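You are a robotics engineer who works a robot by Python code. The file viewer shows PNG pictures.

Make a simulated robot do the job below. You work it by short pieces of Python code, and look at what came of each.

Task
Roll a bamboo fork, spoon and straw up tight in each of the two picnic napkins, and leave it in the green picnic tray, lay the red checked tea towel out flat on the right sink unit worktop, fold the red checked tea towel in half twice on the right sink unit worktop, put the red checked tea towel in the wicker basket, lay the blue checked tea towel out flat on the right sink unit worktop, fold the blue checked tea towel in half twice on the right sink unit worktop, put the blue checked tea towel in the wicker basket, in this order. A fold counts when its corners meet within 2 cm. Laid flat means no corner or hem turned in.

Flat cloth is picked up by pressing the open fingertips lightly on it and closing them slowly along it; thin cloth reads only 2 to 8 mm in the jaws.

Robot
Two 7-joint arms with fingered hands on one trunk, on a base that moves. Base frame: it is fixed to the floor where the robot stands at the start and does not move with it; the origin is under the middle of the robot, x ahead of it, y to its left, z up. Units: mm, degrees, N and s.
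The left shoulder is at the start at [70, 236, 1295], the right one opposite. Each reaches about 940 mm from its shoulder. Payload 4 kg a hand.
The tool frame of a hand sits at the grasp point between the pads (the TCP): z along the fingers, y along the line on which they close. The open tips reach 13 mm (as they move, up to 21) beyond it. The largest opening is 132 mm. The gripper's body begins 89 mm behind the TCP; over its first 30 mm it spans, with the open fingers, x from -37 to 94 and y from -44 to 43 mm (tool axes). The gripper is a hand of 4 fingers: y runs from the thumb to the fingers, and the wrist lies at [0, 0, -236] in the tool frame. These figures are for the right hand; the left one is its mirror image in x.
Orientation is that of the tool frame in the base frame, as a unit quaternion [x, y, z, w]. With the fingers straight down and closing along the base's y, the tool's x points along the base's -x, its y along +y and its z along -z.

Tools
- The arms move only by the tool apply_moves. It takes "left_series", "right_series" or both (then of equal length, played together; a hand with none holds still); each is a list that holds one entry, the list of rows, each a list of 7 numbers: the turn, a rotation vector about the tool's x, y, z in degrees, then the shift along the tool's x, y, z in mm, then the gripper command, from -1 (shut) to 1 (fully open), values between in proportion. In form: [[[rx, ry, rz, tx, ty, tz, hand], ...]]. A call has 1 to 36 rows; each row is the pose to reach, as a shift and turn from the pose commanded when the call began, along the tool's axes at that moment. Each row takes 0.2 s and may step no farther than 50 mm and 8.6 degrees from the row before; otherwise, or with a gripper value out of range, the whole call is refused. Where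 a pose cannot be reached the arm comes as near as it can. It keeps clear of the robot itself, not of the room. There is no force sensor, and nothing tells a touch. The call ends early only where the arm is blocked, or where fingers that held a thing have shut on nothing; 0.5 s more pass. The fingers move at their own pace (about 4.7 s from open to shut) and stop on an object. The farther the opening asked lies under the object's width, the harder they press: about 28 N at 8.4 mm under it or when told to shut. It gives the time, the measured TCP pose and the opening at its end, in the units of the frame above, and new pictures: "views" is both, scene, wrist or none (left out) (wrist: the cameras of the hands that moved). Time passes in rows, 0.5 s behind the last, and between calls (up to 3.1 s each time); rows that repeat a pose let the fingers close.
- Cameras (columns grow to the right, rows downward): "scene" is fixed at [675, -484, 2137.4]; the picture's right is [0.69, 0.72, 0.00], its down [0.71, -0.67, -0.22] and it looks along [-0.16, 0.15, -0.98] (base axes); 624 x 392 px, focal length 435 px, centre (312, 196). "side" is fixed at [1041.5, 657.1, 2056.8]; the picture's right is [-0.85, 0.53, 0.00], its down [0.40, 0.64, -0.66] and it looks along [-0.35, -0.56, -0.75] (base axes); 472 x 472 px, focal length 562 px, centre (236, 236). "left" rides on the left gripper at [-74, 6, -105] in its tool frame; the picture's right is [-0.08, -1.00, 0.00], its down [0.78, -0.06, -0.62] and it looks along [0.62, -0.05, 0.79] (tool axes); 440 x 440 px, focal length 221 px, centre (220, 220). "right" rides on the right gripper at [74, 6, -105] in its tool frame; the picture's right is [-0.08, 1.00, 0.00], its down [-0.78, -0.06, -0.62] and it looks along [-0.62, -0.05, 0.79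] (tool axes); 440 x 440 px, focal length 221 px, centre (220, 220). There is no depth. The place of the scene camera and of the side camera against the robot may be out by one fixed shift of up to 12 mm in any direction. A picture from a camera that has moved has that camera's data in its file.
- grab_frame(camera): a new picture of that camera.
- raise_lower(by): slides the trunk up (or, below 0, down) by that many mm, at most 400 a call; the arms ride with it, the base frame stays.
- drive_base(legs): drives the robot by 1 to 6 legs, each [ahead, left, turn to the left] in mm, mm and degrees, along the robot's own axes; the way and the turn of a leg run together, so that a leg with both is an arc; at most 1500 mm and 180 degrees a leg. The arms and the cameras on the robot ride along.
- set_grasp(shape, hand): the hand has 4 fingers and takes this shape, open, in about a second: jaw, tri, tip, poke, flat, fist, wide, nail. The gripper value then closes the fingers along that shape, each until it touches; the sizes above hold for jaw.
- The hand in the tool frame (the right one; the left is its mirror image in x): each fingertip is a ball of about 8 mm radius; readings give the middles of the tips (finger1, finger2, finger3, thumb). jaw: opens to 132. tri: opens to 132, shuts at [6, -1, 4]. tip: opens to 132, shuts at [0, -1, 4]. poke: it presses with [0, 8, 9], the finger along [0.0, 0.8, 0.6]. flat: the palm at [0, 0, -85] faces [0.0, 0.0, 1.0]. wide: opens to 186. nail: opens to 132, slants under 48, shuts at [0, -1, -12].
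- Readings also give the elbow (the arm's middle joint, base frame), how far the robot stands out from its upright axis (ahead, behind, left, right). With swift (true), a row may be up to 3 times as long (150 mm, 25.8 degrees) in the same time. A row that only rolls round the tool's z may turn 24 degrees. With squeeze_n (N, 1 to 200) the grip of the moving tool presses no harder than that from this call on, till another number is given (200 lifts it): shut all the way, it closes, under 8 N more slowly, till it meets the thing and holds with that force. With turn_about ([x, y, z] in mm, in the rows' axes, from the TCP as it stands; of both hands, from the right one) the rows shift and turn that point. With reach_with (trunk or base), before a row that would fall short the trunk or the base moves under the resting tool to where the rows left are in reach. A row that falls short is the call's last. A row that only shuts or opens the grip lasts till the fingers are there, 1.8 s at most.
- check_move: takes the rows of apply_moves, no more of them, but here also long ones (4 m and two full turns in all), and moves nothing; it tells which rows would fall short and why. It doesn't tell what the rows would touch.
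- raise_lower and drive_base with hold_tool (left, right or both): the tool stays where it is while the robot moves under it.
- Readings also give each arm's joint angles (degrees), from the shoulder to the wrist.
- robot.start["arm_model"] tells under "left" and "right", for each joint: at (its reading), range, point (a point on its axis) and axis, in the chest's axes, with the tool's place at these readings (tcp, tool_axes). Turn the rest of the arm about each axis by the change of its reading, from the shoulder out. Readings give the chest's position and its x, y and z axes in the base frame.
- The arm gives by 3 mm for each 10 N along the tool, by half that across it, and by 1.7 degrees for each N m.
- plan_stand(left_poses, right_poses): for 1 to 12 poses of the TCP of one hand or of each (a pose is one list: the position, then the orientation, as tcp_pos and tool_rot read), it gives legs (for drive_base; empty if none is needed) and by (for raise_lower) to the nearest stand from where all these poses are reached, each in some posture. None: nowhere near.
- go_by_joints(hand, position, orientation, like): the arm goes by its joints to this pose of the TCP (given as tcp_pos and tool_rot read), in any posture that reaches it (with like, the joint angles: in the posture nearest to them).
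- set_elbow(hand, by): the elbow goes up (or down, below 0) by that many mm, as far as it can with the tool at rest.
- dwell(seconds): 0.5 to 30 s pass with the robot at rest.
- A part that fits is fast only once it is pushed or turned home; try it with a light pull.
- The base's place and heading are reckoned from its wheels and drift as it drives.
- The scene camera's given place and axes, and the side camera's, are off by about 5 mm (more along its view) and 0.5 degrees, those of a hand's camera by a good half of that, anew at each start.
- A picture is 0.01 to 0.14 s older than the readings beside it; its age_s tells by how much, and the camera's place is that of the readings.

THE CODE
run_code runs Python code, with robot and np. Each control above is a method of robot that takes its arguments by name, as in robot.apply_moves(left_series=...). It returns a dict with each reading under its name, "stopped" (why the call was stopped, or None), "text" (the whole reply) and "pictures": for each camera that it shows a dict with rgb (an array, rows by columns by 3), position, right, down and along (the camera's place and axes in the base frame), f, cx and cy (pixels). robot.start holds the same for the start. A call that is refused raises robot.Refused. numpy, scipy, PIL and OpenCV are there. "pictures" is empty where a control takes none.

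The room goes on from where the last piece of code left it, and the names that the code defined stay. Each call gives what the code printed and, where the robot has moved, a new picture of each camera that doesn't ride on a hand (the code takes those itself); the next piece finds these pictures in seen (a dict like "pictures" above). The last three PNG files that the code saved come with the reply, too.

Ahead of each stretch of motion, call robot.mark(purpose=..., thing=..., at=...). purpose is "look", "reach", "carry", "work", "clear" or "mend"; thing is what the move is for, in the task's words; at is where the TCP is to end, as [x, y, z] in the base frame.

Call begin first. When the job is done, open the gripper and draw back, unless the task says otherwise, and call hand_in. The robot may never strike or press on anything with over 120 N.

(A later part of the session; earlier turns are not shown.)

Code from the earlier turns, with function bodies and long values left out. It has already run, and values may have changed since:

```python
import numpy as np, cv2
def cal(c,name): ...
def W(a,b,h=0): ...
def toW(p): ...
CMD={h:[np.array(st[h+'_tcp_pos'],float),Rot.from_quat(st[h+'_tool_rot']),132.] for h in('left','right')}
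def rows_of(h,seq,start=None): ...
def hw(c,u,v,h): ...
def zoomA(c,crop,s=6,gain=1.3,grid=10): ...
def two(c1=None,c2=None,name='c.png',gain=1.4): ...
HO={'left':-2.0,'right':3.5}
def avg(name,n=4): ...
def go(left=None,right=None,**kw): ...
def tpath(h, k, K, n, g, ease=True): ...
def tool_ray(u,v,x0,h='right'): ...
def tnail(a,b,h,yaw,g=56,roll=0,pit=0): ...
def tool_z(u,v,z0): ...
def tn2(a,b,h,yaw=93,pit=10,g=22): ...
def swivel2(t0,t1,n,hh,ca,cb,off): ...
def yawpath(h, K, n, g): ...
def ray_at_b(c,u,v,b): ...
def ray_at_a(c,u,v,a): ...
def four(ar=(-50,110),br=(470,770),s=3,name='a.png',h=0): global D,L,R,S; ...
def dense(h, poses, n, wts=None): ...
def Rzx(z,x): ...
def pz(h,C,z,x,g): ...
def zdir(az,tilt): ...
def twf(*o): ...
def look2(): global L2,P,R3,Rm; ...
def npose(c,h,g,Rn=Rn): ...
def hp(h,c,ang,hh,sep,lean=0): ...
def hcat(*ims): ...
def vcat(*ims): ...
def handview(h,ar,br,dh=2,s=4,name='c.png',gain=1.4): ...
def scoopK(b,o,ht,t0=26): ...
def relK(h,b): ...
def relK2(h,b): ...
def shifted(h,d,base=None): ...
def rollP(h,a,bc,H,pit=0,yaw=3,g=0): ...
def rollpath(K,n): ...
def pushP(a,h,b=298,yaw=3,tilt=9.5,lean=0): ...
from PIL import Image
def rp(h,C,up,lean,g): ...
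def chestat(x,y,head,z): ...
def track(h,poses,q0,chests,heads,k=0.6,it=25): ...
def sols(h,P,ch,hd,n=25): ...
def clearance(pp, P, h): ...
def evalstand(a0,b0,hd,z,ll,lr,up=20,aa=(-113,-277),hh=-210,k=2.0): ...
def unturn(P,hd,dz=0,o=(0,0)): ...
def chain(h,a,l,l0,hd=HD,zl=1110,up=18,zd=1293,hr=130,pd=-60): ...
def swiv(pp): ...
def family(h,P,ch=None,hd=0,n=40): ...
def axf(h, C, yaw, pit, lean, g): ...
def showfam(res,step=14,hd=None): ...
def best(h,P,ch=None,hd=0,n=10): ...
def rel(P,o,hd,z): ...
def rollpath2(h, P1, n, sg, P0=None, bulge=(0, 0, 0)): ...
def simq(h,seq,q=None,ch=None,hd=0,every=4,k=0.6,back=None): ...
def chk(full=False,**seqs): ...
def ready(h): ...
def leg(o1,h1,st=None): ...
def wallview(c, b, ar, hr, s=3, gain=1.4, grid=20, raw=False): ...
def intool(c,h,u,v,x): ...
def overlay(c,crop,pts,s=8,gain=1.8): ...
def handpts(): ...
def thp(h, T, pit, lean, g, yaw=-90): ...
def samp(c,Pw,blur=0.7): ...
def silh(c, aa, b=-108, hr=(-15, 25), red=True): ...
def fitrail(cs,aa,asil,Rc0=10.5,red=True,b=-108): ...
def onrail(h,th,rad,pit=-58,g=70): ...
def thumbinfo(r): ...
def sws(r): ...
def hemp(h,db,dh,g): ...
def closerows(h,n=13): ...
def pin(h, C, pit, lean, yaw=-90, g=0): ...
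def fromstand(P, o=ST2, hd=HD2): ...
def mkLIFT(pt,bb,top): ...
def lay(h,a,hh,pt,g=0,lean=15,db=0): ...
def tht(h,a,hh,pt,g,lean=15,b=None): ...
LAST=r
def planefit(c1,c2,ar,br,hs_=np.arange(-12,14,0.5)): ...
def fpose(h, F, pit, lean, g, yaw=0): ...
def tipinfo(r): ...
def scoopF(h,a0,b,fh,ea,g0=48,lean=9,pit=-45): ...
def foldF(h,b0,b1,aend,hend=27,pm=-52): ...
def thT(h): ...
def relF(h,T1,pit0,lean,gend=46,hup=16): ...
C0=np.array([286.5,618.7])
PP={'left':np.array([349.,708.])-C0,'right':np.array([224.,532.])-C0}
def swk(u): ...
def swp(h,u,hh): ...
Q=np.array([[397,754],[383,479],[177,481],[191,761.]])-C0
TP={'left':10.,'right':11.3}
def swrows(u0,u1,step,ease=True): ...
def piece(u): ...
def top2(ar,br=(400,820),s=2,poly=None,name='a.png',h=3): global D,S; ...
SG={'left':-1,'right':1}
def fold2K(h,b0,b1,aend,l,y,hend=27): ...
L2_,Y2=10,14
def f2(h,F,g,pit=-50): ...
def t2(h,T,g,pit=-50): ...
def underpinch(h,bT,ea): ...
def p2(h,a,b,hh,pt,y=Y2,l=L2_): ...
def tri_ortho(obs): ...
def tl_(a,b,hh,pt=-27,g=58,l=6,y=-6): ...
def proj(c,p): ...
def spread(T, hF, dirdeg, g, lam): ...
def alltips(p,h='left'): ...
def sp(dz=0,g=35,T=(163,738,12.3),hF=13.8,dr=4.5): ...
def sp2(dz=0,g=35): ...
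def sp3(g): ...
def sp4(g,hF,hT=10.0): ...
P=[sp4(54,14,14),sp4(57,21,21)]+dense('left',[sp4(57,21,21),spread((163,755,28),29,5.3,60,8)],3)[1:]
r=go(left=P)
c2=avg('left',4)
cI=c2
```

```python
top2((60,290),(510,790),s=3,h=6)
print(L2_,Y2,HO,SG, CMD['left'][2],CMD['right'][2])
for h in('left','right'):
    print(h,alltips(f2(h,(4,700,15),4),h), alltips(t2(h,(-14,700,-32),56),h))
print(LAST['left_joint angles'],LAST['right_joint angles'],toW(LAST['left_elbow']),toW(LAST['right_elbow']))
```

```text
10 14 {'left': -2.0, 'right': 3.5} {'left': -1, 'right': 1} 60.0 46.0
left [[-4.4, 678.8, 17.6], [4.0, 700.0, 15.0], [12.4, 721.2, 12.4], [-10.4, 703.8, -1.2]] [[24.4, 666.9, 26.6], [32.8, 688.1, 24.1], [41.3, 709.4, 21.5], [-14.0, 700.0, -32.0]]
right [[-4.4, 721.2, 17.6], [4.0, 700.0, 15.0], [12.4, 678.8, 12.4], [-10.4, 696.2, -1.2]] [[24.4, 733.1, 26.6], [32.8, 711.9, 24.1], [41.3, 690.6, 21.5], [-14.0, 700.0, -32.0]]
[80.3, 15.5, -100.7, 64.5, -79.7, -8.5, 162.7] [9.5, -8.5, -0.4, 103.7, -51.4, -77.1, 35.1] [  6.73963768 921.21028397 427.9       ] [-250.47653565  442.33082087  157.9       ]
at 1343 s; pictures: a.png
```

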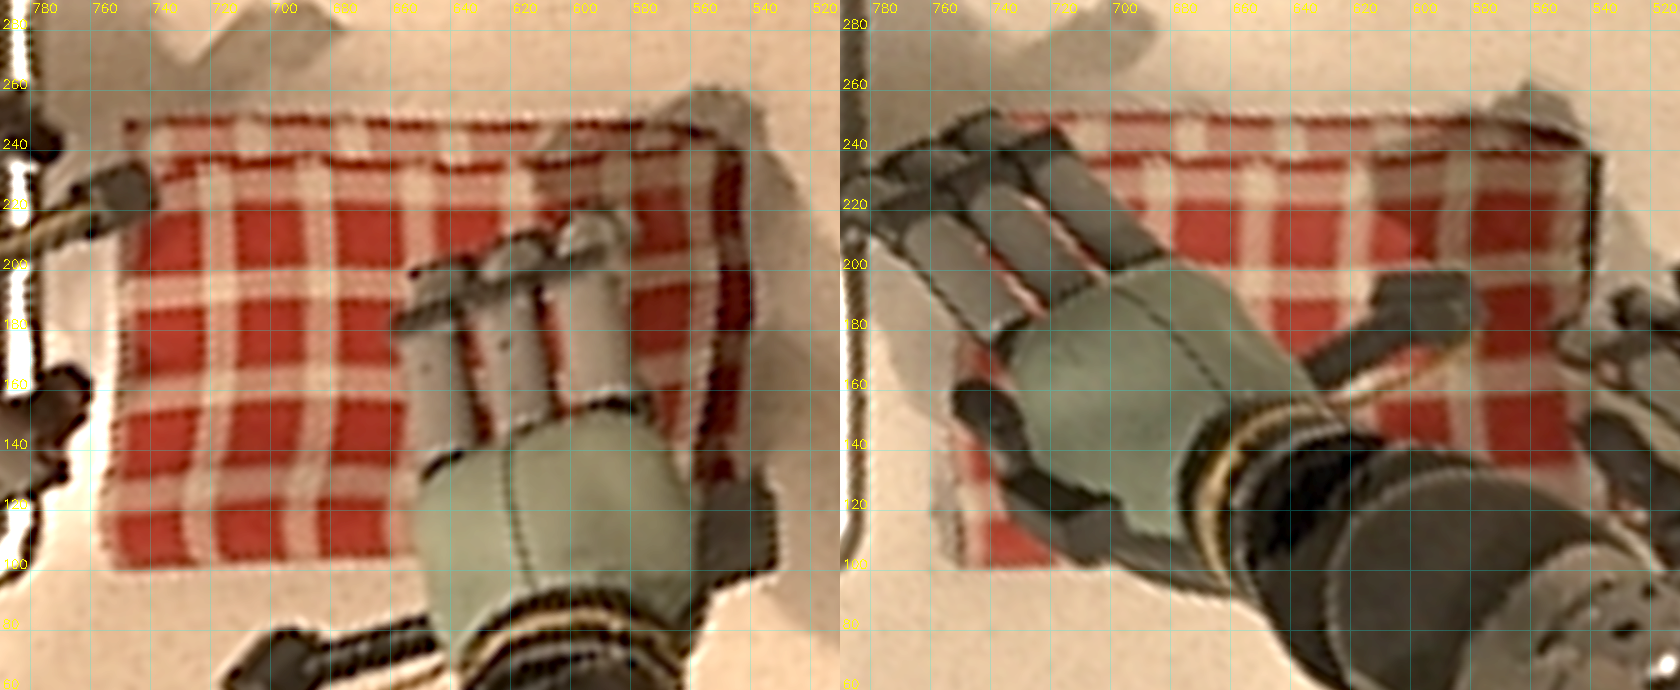

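```python
def tq(h,a,b,hh,pt=-42,g=46,l=10,y=None): return thp(h,(a,b,hh),pt,l,g,SG[h]*(8 if y is None else y))
robot.mark(purpose='mend',thing='red checked tea towel',at=list(W(140,650,30)))
TL=(140,722); TR=(148,580)
PL=dense('left',[tq('left',150,745,42,pt=-20,g=54,l=8,y=0),tq('left',*TL,24)],12)
PR=dense('right',[tq('right',*TR,25.5)],12)
print(chk(left=PL),chk(right=PR)); q=simq('left',PL,every=2)
def camdist(pl,pr): return round(float(np.linalg.norm(pl[0]+pl[1].apply([-74,6,-105])-pr[0]-pr[1].apply([74,6,-105]))))
print([camdist(a,b) for a,b in zip(PL,PR)], camdist(f2('left',(4,720,15),4),f2('right',(4,578,15),4)))
print(robot.check_move(left_series=[rows_of('left',PL)],right_series=[rows_of('right',PR)])['text'])
```

```text
OK OK
   left 1 0.0 m 8 [ 80.  10. -99.  64. -76. -12. 155.] sw 95 elb [-21. 936. 427.]
   left 3 0.0 m 12 [ 78.  17. -95.  77. -72. -19. 151.] sw 91 elb [-33. 979. 419.]
   left 5 0.0 m 18 [ 74.  24. -91.  87. -66. -25. 143.] sw 87 elb [ -53. 1018.  401.]
   left 7 0.0 m 26 [ 68.  30. -87.  96. -58. -34. 132.] sw 83 elb [ -80. 1049.  373.]
   left 9 0.0 m 40 [ 60.  35. -85. 103. -44. -43. 118.] sw 81 elb [-112. 1071.  343.]
   left 11 0.0 m 37 [ 54.  38. -86. 107. -26. -47. 102.] sw 82 elb [-138. 1086.  323.]
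[143, 133, 122, 112, 103, 94, 86, 76, 66, 58, 53, 50] 84
every row is in reach
left fingertips at the last pose, as now bent (base frame): [[585.0, 110.0, 984.0], [594.0, 132.0, 982.0], [601.0, 153.0, 978.0], [536.0, 146.0, 931.0]]
right fingertips at the last pose, as now bent (base frame): [[582.0, 28.0, 980.0], [585.0, 5.0, 976.0], [588.0, -18.0, 975.0], [537.0, 3.0, 936.0]]
at 1343 s; pictures: scene, side
```

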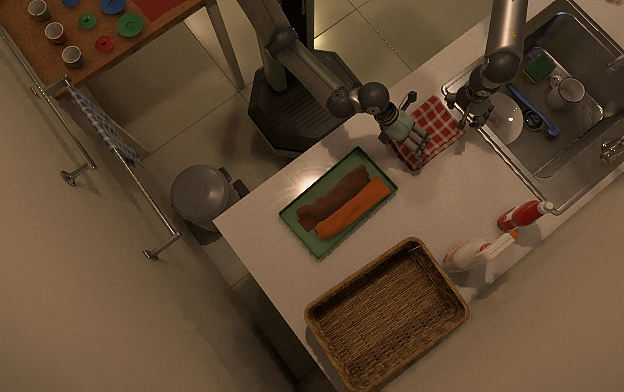

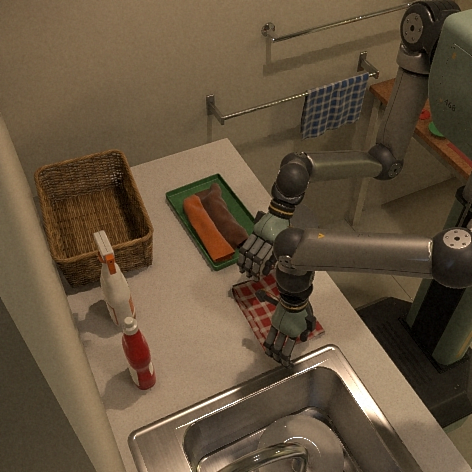

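```python
def tq(h,a,b,hh,pt=-44,g=46,l=10,y=14): return thp(h,(a,b,hh),pt,l,g,SG[h]*y)
TL=(140,727); TR=(148,575)
PL=dense('left',[tq('left',150,748,42,pt=-22,g=54,l=8,y=3),tq('left',*TL,23)],11)+[tq('left',*TL,17),tq('left',*TL,13),tq('left',*TL,11.5)]
PR=dense('right',[tq('right',*TR,24.5)],11)+[tq('right',*TR,18.5),tq('right',*TR,14.5),tq('right',*TR,13)]
print([camdist(a,b) for a,b in zip(PL,PR)])
r=go(PL,PR); tipinfo(r); c1,c2=two()
```

```text
[142, 132, 121, 112, 104, 97, 91, 84, 78, 75, 75, 75, 75, 75]
left W [159.  722.5  38.9] err [-1.5 -0.1  1.6] rot err [ 0.3 -0.  -0. ] gap 45.5 jaw
   tips [[-22.8, 31.8, 4.9], [0.0, 31.2, 5.0], [23.4, 31.7, 5.5], [0.0, -32.4, 5.0]] tip h [60.3 56.9 54.  12.9]
   q [70.3, 46.7, -111.8, 111.7, -9.0, -40.9, 104.1] elbow [352.9, 536.1, 1302.8]
right W [168.4 580.8  40. ] err [-0.2  1.4  1.2] rot err [0.2 0.  0. ] gap 44.0 jaw
   tips [[23.3, 30.7, 6.1], [0.7, 30.4, 6.5], [-23.5, 30.6, 5.1], [-0.2, -31.5, 3.1]] tip h [59.8 56.5 54.6 16. ]
   q [2.0, 7.9, -18.9, 106.7, -25.0, -58.1, 30.3] elbow [71.0, -178.0, 1057.0]
t 1345.8 chest [-5.5, 106.8, 1401.2] stopped None
left [[176.2, 694.1, 60.3], [184.0, 715.3, 56.9], [193.0, 736.7, 54.0], [139.4, 726.5, 12.9]] gap 45.5 
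    tool [[-22.8, 31.8, 4.9], [0.0, 31.2, 5.0], [23.4, 31.7, 5.5], [0.0, -32.4, 5.0]] err [-1.5 -0.1  1.6]
right [[185.4, 609.8, 59.8], [193.4, 588.9, 56.5], [201.3, 566.1, 54.6], [148.3, 576.1, 16.0]] gap 44.0 
    tool [[23.3, 30.7, 6.1], [0.7, 30.4, 6.5], [-23.5, 30.6, 5.1], [-0.2, -31.5, 3.1]] err [-0.2  1.4  1.2]
at 1346 s; pictures: scene, side, c.png
```

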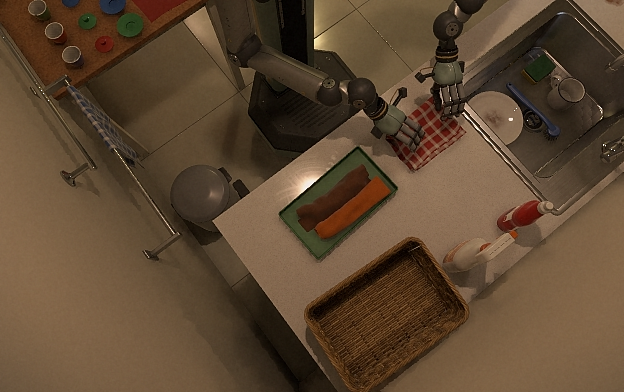

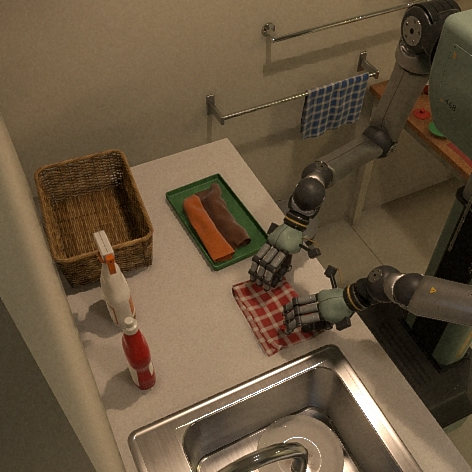

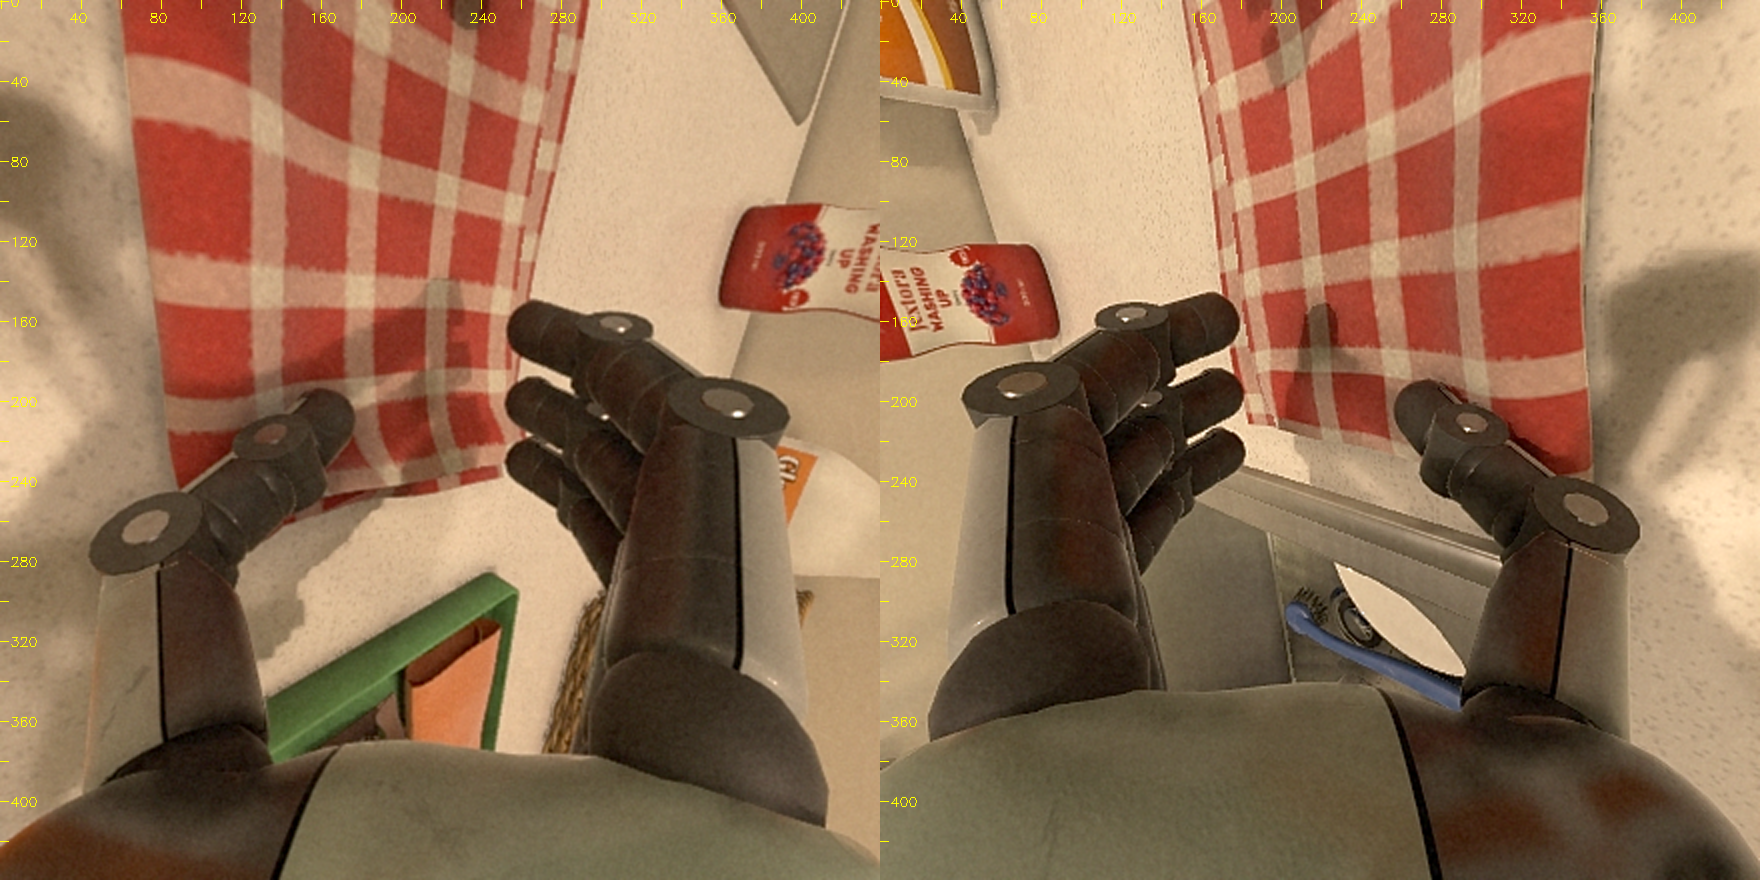

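```python
n=22; tt=np.linspace(0,1,n+1)[1:]; tt=0.55*tt+0.45*(3*tt**2-2*tt**3)
PL=[tq('left',140-125*t,727,11.0) for t in tt]; PR=[tq('right',148-133*t,575-0.3*t,13) for t in tt]
r=go(PL,PR); tipinfo(r); c1,c2=two(); top2((-60,170),(510,790),s=3,h=6)
```

```text
left W [ 34.2 722.8  38.3] err [-1.4  0.2  1.5] rot err [ 0.3  0.  -0.2] gap 44.7 jaw
   tips [[-22.8, 31.8, 4.9], [0.0, 31.2, 5.0], [23.4, 31.7, 5.5], [0.0, -32.4, 5.0]] tip h [59.7 56.3 53.3 12.4]
   q [62.4, 52.4, -121.0, 128.3, 16.8, -53.9, 82.6] elbow [315.0, 566.0, 1279.1]
right W [ 36.1 580.5  41. ] err [0.6 1.4 2.2] rot err [-0.1  0.   0.1] gap 43.8 jaw
   tips [[23.3, 30.7, 6.1], [0.7, 30.4, 6.5], [-23.5, 30.6, 5.1], [0.3, -31.7, 4.0]] tip h [61.  57.6 55.7 16.2]
   q [-15.9, 18.8, -29.9, 125.8, -3.4, -57.6, 21.9] elbow [-41.8, -224.0, 1072.9]
t 1350.6 chest [-6.8, 106.8, 1401.3] stopped None
left [[51.5, 694.5, 59.7], [59.1, 715.7, 56.3], [68.1, 737.1, 53.3], [14.5, 726.7, 12.4]] gap 44.7 
    tool [[-22.8, 31.8, 4.9], [0.0, 31.2, 5.0], [23.4, 31.7, 5.5], [0.0, -32.4, 5.0]] err [-1.4  0.2  1.5]
right [[53.1, 609.4, 61.0], [61.1, 588.6, 57.6], [69.0, 565.7, 55.7], [16.4, 576.7, 16.2]] gap 43.8 
    tool [[23.3, 30.7, 6.1], [0.7, 30.4, 6.5], [-23.5, 30.6, 5.1], [0.3, -31.7, 4.0]] err [0.6 1.4 2.2]
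at 1351 s; pictures: scene, side, c.png, a.png
```

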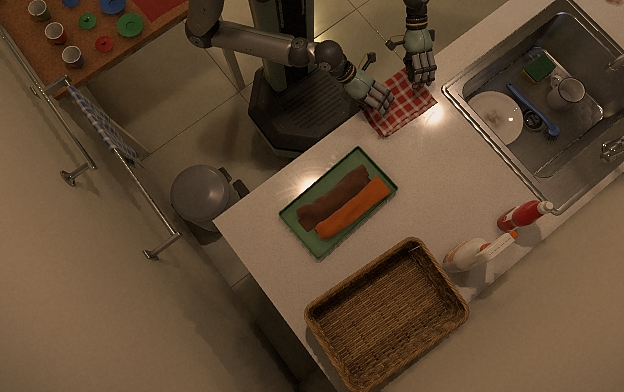

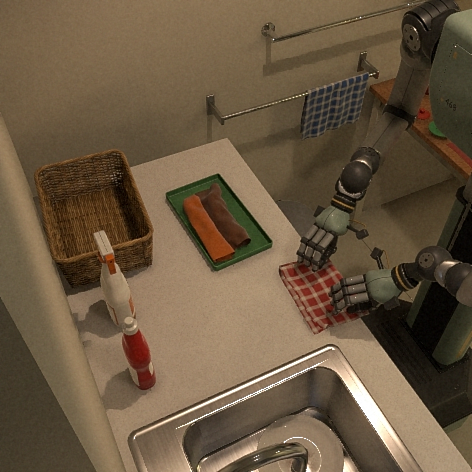

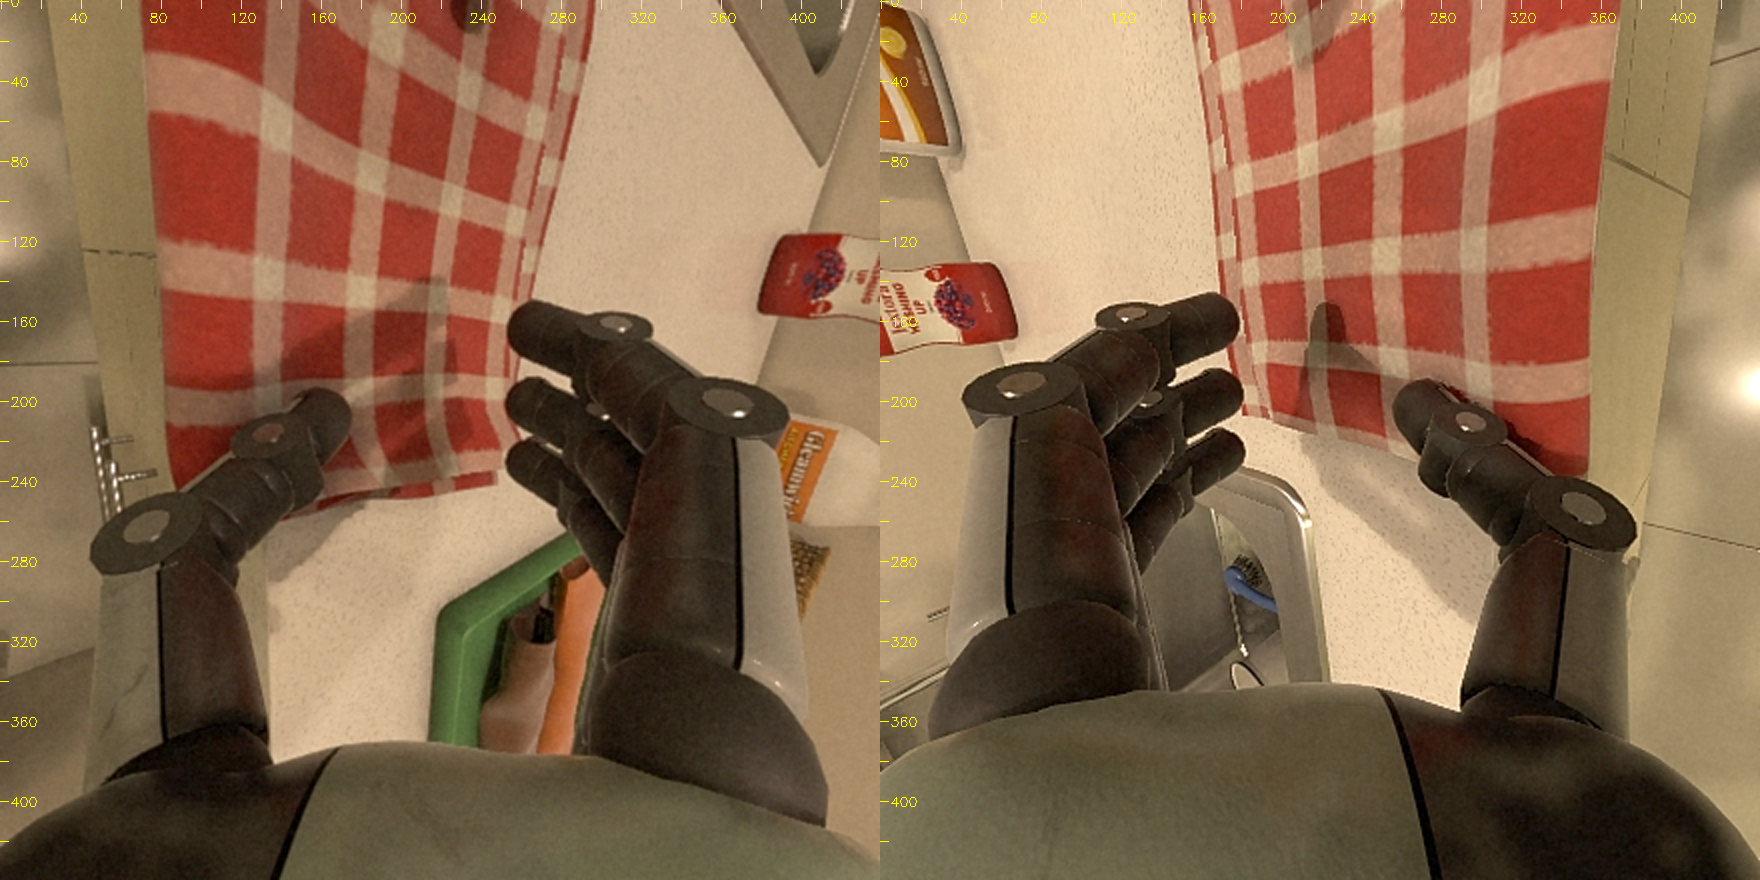

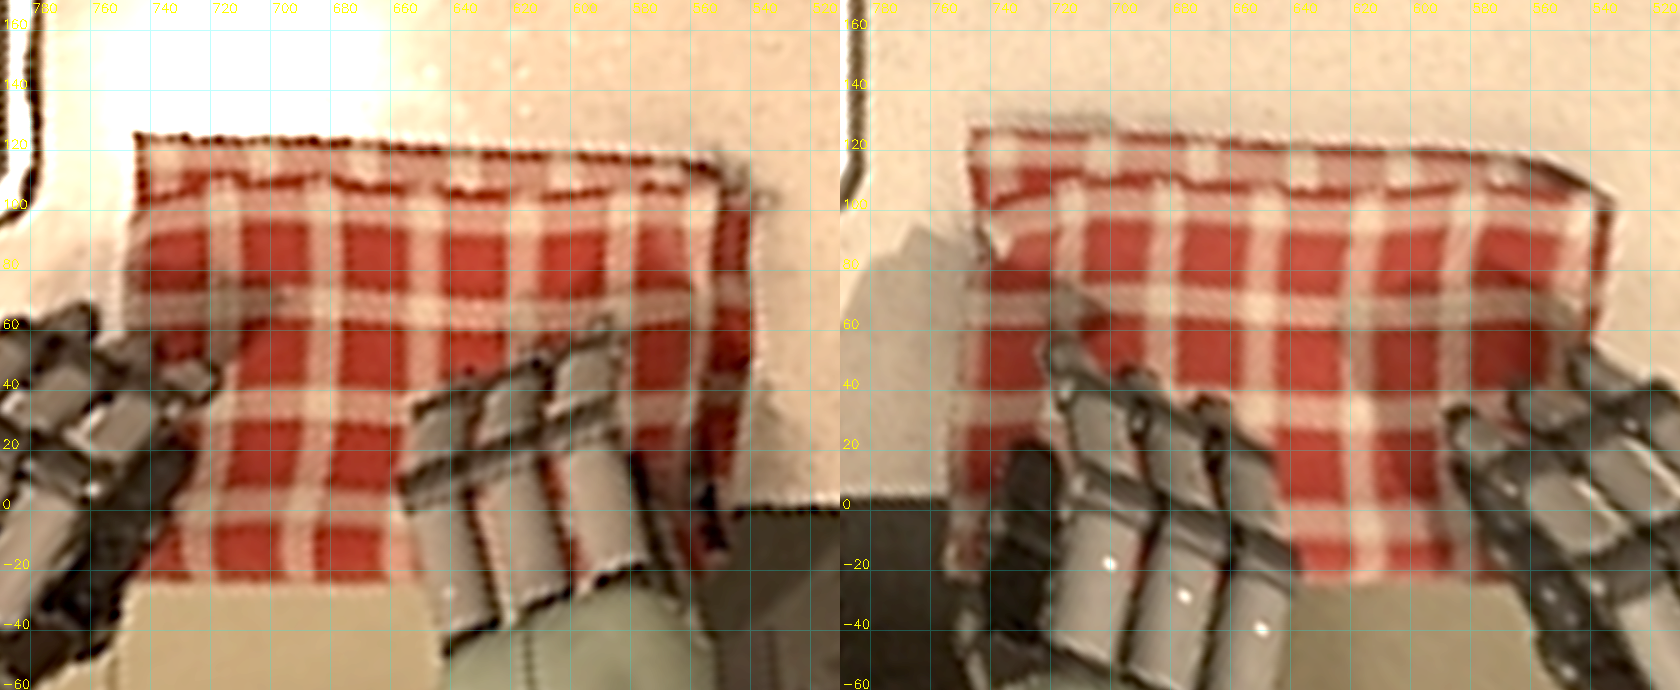

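```python
BT={'left':727,'right':575.5}; DH={'left':-1.0,'right':2.0}
def around(h):
    K=[(13,22,50,-45),(-4,33,58,-46),(-32,28,64,-48),(-45,0,66,-50),(-41,-28,66,-50),(-26,-36,64,-50),(-16,-30,58,-50)]
    return dense(h,[t2(h,(a,BT[h],hh+DH[h]),g,pt) for a,hh,g,pt in K],13)
PL,PR=around('left'),around('right')
print([camdist(a,b) for a,b in zip(PL,PR)]); print([ (np.array(alltips(p))[:3,2].min(),alltips(p)[3]) for p in PL])
r=go(PL,PR); tipinfo(r); c1,c2=two()
```

```text
[74, 74, 74, 74, 74, 75, 76, 76, 76, 76, 76, 77, 77]
[(np.float64(62.8), [13.6, 727.0, 19.1]), (np.float64(72.9), [9.4, 727.0, 26.1]), (np.float64(81.9), [-0.2, 727.0, 31.8]), (np.float64(84.1), [-12.2, 727.0, 30.8]), (np.float64(84.8), [-27.3, 727.0, 28.2]), (np.float64(81.5), [-37.0, 727.0, 22.7]), (np.float64(68.2), [-43.8, 727.0, 7.8]), (np.float64(54.4), [-44.8, 727.0, -6.7]), (np.float64(40.1), [-43.1, 727.0, -21.0]), (np.float64(29.8), [-39.3, 727.0, -31.3]), (np.float64(22.9), [-27.3, 727.0, -37.0]), (np.float64(22.2), [-20.5, 727.1, -35.6]), (np.float64(24.0), [-16.0, 727.0, -31.0])]
left W [  4.6 721.8   2.5] err [-1.  -0.5  1.1] rot err [ 0.2 -0.1  0. ] gap 58.1 jaw
   tips [[-23.2, 37.7, 5.1], [-0.1, 36.9, 4.4], [23.0, 37.2, 5.1], [0.0, -38.4, 4.5]] tip h [ 30.7  27.9  25.1 -29.7]
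   q [44.6, 49.7, -120.0, 123.2, 47.3, -46.1, 53.5] elbow [275.9, 560.0, 1216.2]
right W [  5.9 580.9   4.5] err [0.4 0.8 0.1] rot err [0.1 0.1 0.1] gap 58.3 jaw
   tips [[22.5, 38.0, 4.7], [-0.4, 37.4, 6.0], [-23.5, 38.1, 4.9], [0.3, -37.9, 3.9]] tip h [ 33.1  29.2  27.8 -26.9]
   q [-22.0, 23.1, -36.0, 122.3, 10.4, -41.2, 13.6] elbow [-79.1, -242.1, 1089.1]
t 1353.7 chest [-6.9, 106.8, 1401.0] stopped None
left [[23.1, 692.7, 30.7], [30.7, 714.3, 27.9], [39.9, 735.3, 25.1], [-16.3, 726.3, -29.7]] gap 58.1 
    tool [[-23.2, 37.7, 5.1], [-0.1, 36.9, 4.4], [23.0, 37.2, 5.1], [0.0, -38.4, 4.5]] err [-1.  -0.5  1.1]
right [[24.6, 609.2, 33.1], [33.6, 588.5, 29.2], [41.8, 566.9, 27.8], [-15.2, 576.7, -26.9]] gap 58.3 
    tool [[22.5, 38.0, 4.7], [-0.4, 37.4, 6.0], [-23.5, 38.1, 4.9], [0.3, -37.9, 3.9]] err [0.4 0.8 0.1]
at 1354 s; pictures: scene, side, c.png
```

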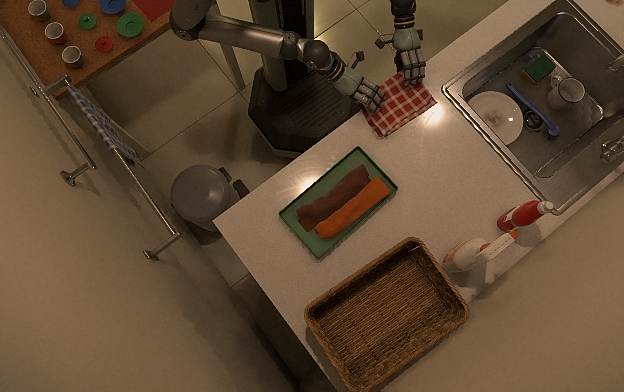

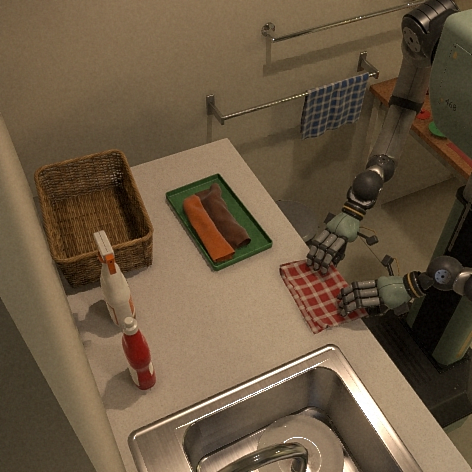

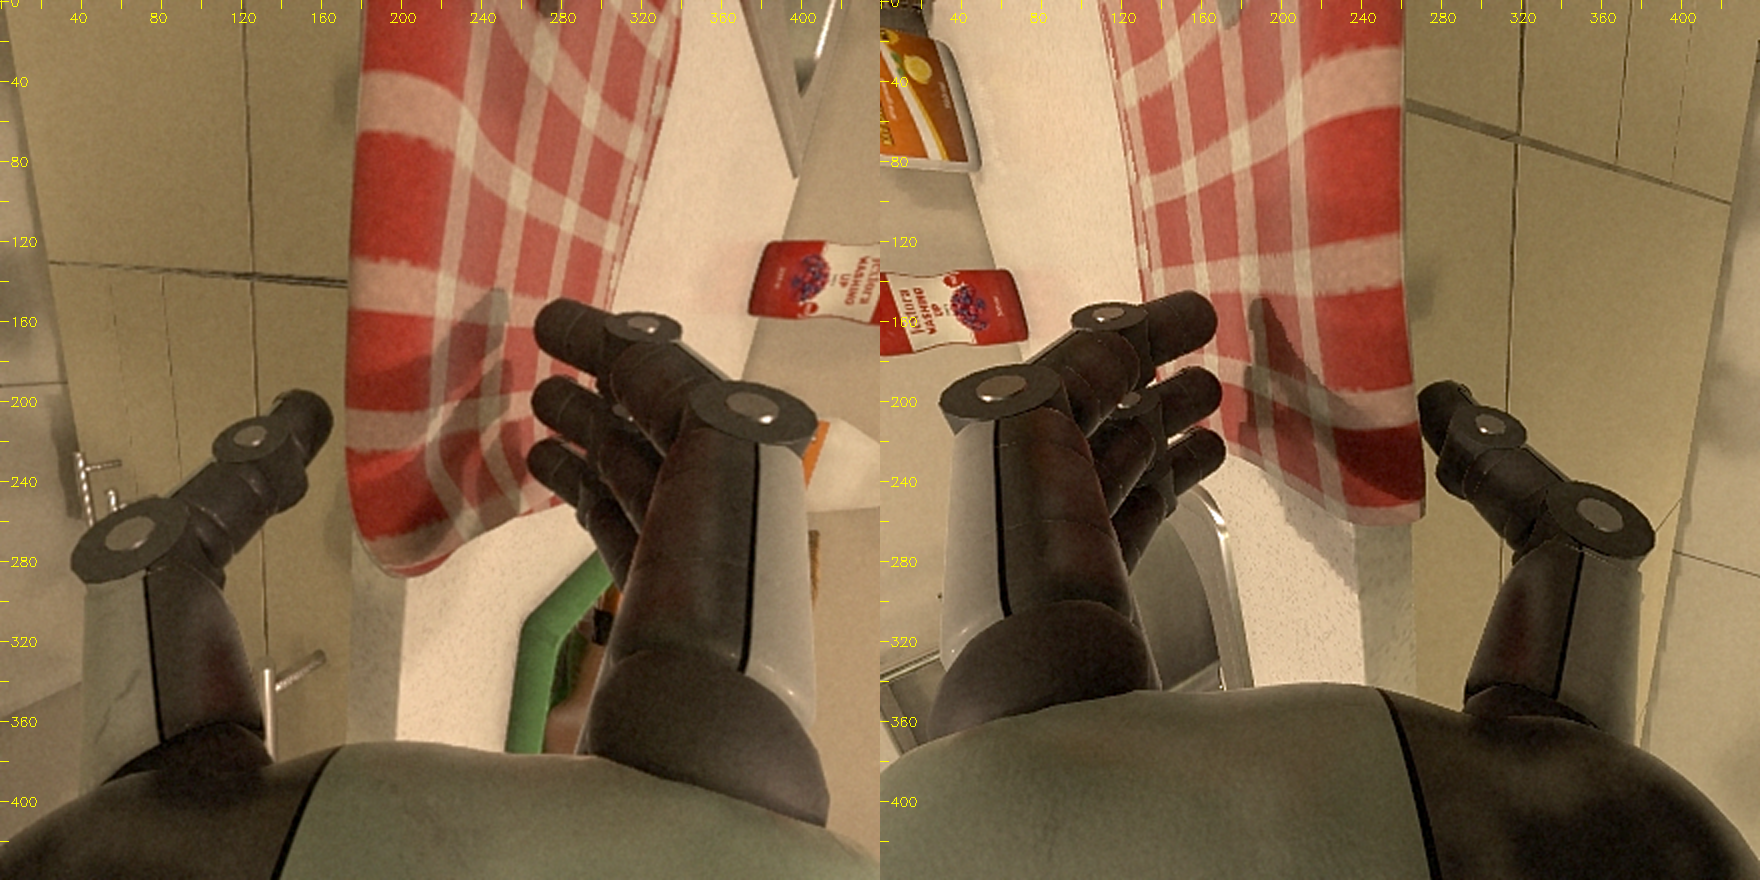

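```python
def shut(h,n=12):
    g0=CMD[h][2]; T0=np.array(alltips(CMD[h],h)[3]); out=[]
    for t in np.linspace(0,1,n+1)[1:]:
        g=g0*(1-t); out.append(t2(h,(T0[0]+(-11.5-T0[0])*min(1,1.6*t),BT[h],T0[2]+(2+DH[h]-T0[2])*t),g))
    return out+[out[-1]]*2
r=go(shut('left'),shut('right'),squeeze_n=11); tipinfo(r); c1,c2=two()
```

```text
left W [ -9.1 726.5  13.2] err [-1.1 -0.3  2. ] rot err [ 0.1 -0.1 -0.1] gap 0.0 jaw
   tips [[-22.4, 3.7, 6.1], [0.6, 7.1, 6.5], [22.7, 4.1, 7.5], [0.4, -13.7, 5.1]] tip h [14.7 14.4  9.  -0.6]
   q [43.2, 51.1, -120.5, 126.2, 51.1, -46.0, 49.0] elbow [267.9, 566.0, 1215.9]
right W [ -6.9 577.4  16.5] err [1.1 1.8 2.3] rot err [-0.2  0.2 -0.1] gap 0.0 jaw
   tips [[23.5, 4.0, 6.3], [0.0, 8.5, 7.7], [-23.6, 6.7, 6.0], [0.7, -11.9, 4.4]] tip h [18.2 18.2 15.2  4.7]
   q [-24.3, 24.2, -36.1, 125.4, 12.0, -41.5, 12.2] elbow [-90.1, -248.0, 1095.1]
t 1357.0 chest [-7.6, 107.1, 1401.2] stopped None
left [[-10.9, 703.1, 14.7], [-0.0, 723.7, 14.4], [6.9, 744.2, 9.0], [-14.1, 727.2, -0.6]] gap 0.0 
    tool [[-22.4, 3.7, 6.1], [0.6, 7.1, 6.5], [22.7, 4.1, 7.5], [0.4, -13.7, 5.1]] err [-1.1 -0.3  2. ]
right [[-8.7, 601.9, 18.2], [3.7, 581.5, 18.2], [10.1, 558.8, 15.2], [-11.5, 577.8, 4.7]] gap 0.0 
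    tool [[23.5, 4.0, 6.3], [0.0, 8.5, 7.7], [-23.6, 6.7, 6.0], [0.7, -11.9, 4.4]] err [1.1 1.8 2.3]
at 1357 s; pictures: scene, side, c.png
```

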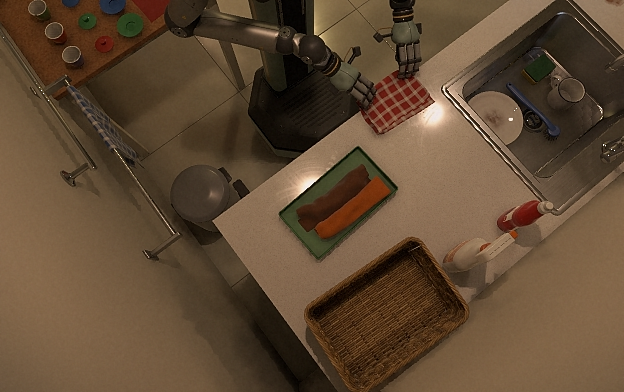

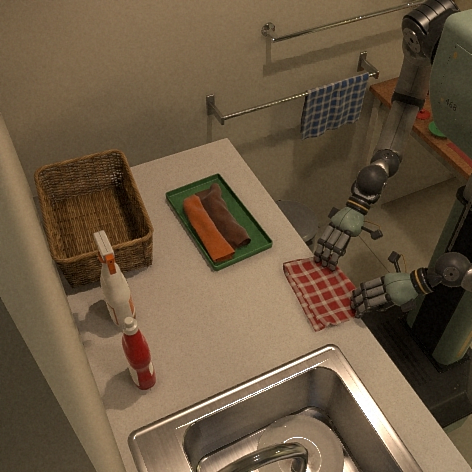

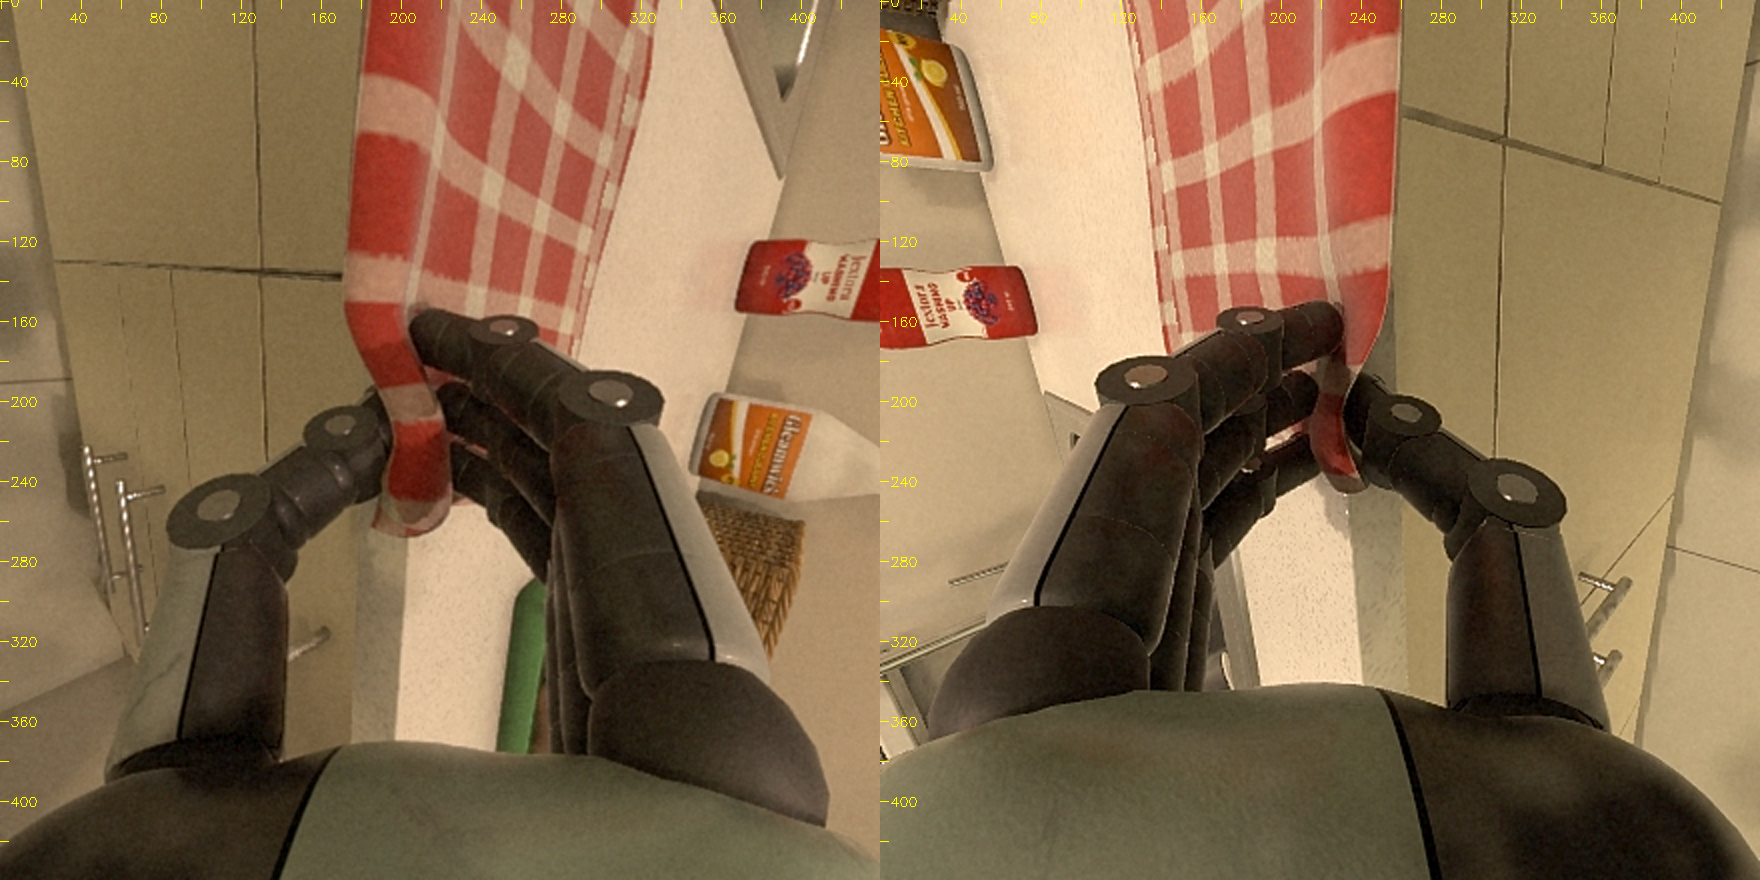

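```python
G0={h:tuple(CMD[h]) for h in('left','right')}
def sh(h,da,dh,db=0): return shifted(h,(da,db,dh),G0[h])
K=[(8,28),(45,85),(100,130),(135,170)]
PL=dense('left',[sh('left',a,hh) for a,hh in K],13); PR=dense('right',[sh('right',a,hh) for a,hh in K],13)
r=go(PL,PR); tipinfo(r); c1,c2=two()
D=avg('side',4); u,v=proj(cal(D,'side'),W(130,650,110)).astype(int); S=avg('scene',4); u2,v2=proj(cal(S,'scene'),W(130,650,110)).astype(int)
Image.fromarray(hcat(zoomA(D,(u-55,v-55,u+55,v+55),8,1.5),zoomA(S,(u2-55,v2-55,u2+55,v2+55),8,1.7))).save('b.png')
```

```text
left W [126.1 726.3 182.6] err [-0.9 -0.6  1.4] rot err [ 0.1 -0.2 -0. ] gap 0.0 jaw
   tips [[-23.4, 1.2, 5.6], [-0.3, 8.2, 8.3], [23.2, -2.8, 3.1], [-0.2, -11.4, 5.1]] tip h [182.6 183.6 175.9 170.7]
   q [77.8, 57.3, -100.9, 133.2, -27.1, -49.0, 115.2] elbow [326.0, 582.0, 1350.9]
right W [126.1 577.8 184.3] err [-0.8  2.2  0.1] rot err [0.1 0.2 0.3] gap 0.0 jaw
   tips [[23.5, 4.0, 6.3], [-0.1, 9.0, 7.1], [-22.7, -0.2, 4.0], [-0.1, -9.7, 4.1]] tip h [186.1 186.7 178.9 174.3]
   q [2.9, -8.5, -0.8, 127.9, -72.5, -74.6, 56.4] elbow [88.1, -90.2, 1061.2]
t 1360.6 chest [-5.3, 107.1, 1402.3] stopped None
left [[122.0, 702.5, 182.6], [136.8, 721.8, 183.6], [135.0, 747.0, 175.9], [122.4, 726.1, 170.7]] gap 0.0 
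    tool [[-23.4, 1.2, 5.6], [-0.3, 8.2, 8.3], [23.2, -2.8, 3.1], [-0.2, -11.4, 5.1]] err [-0.9 -0.6  1.4]
right [[124.4, 602.4, 186.1], [136.7, 581.6, 186.7], [137.1, 558.3, 178.9], [122.9, 577.7, 174.3]] gap 0.0 
    tool [[23.5, 4.0, 6.3], [-0.1, 9.0, 7.1], [-22.7, -0.2, 4.0], [-0.1, -9.7, 4.1]] err [-0.8  2.2  0.1]
at 1362 s; pictures: scene, side, c.png, b.png
```

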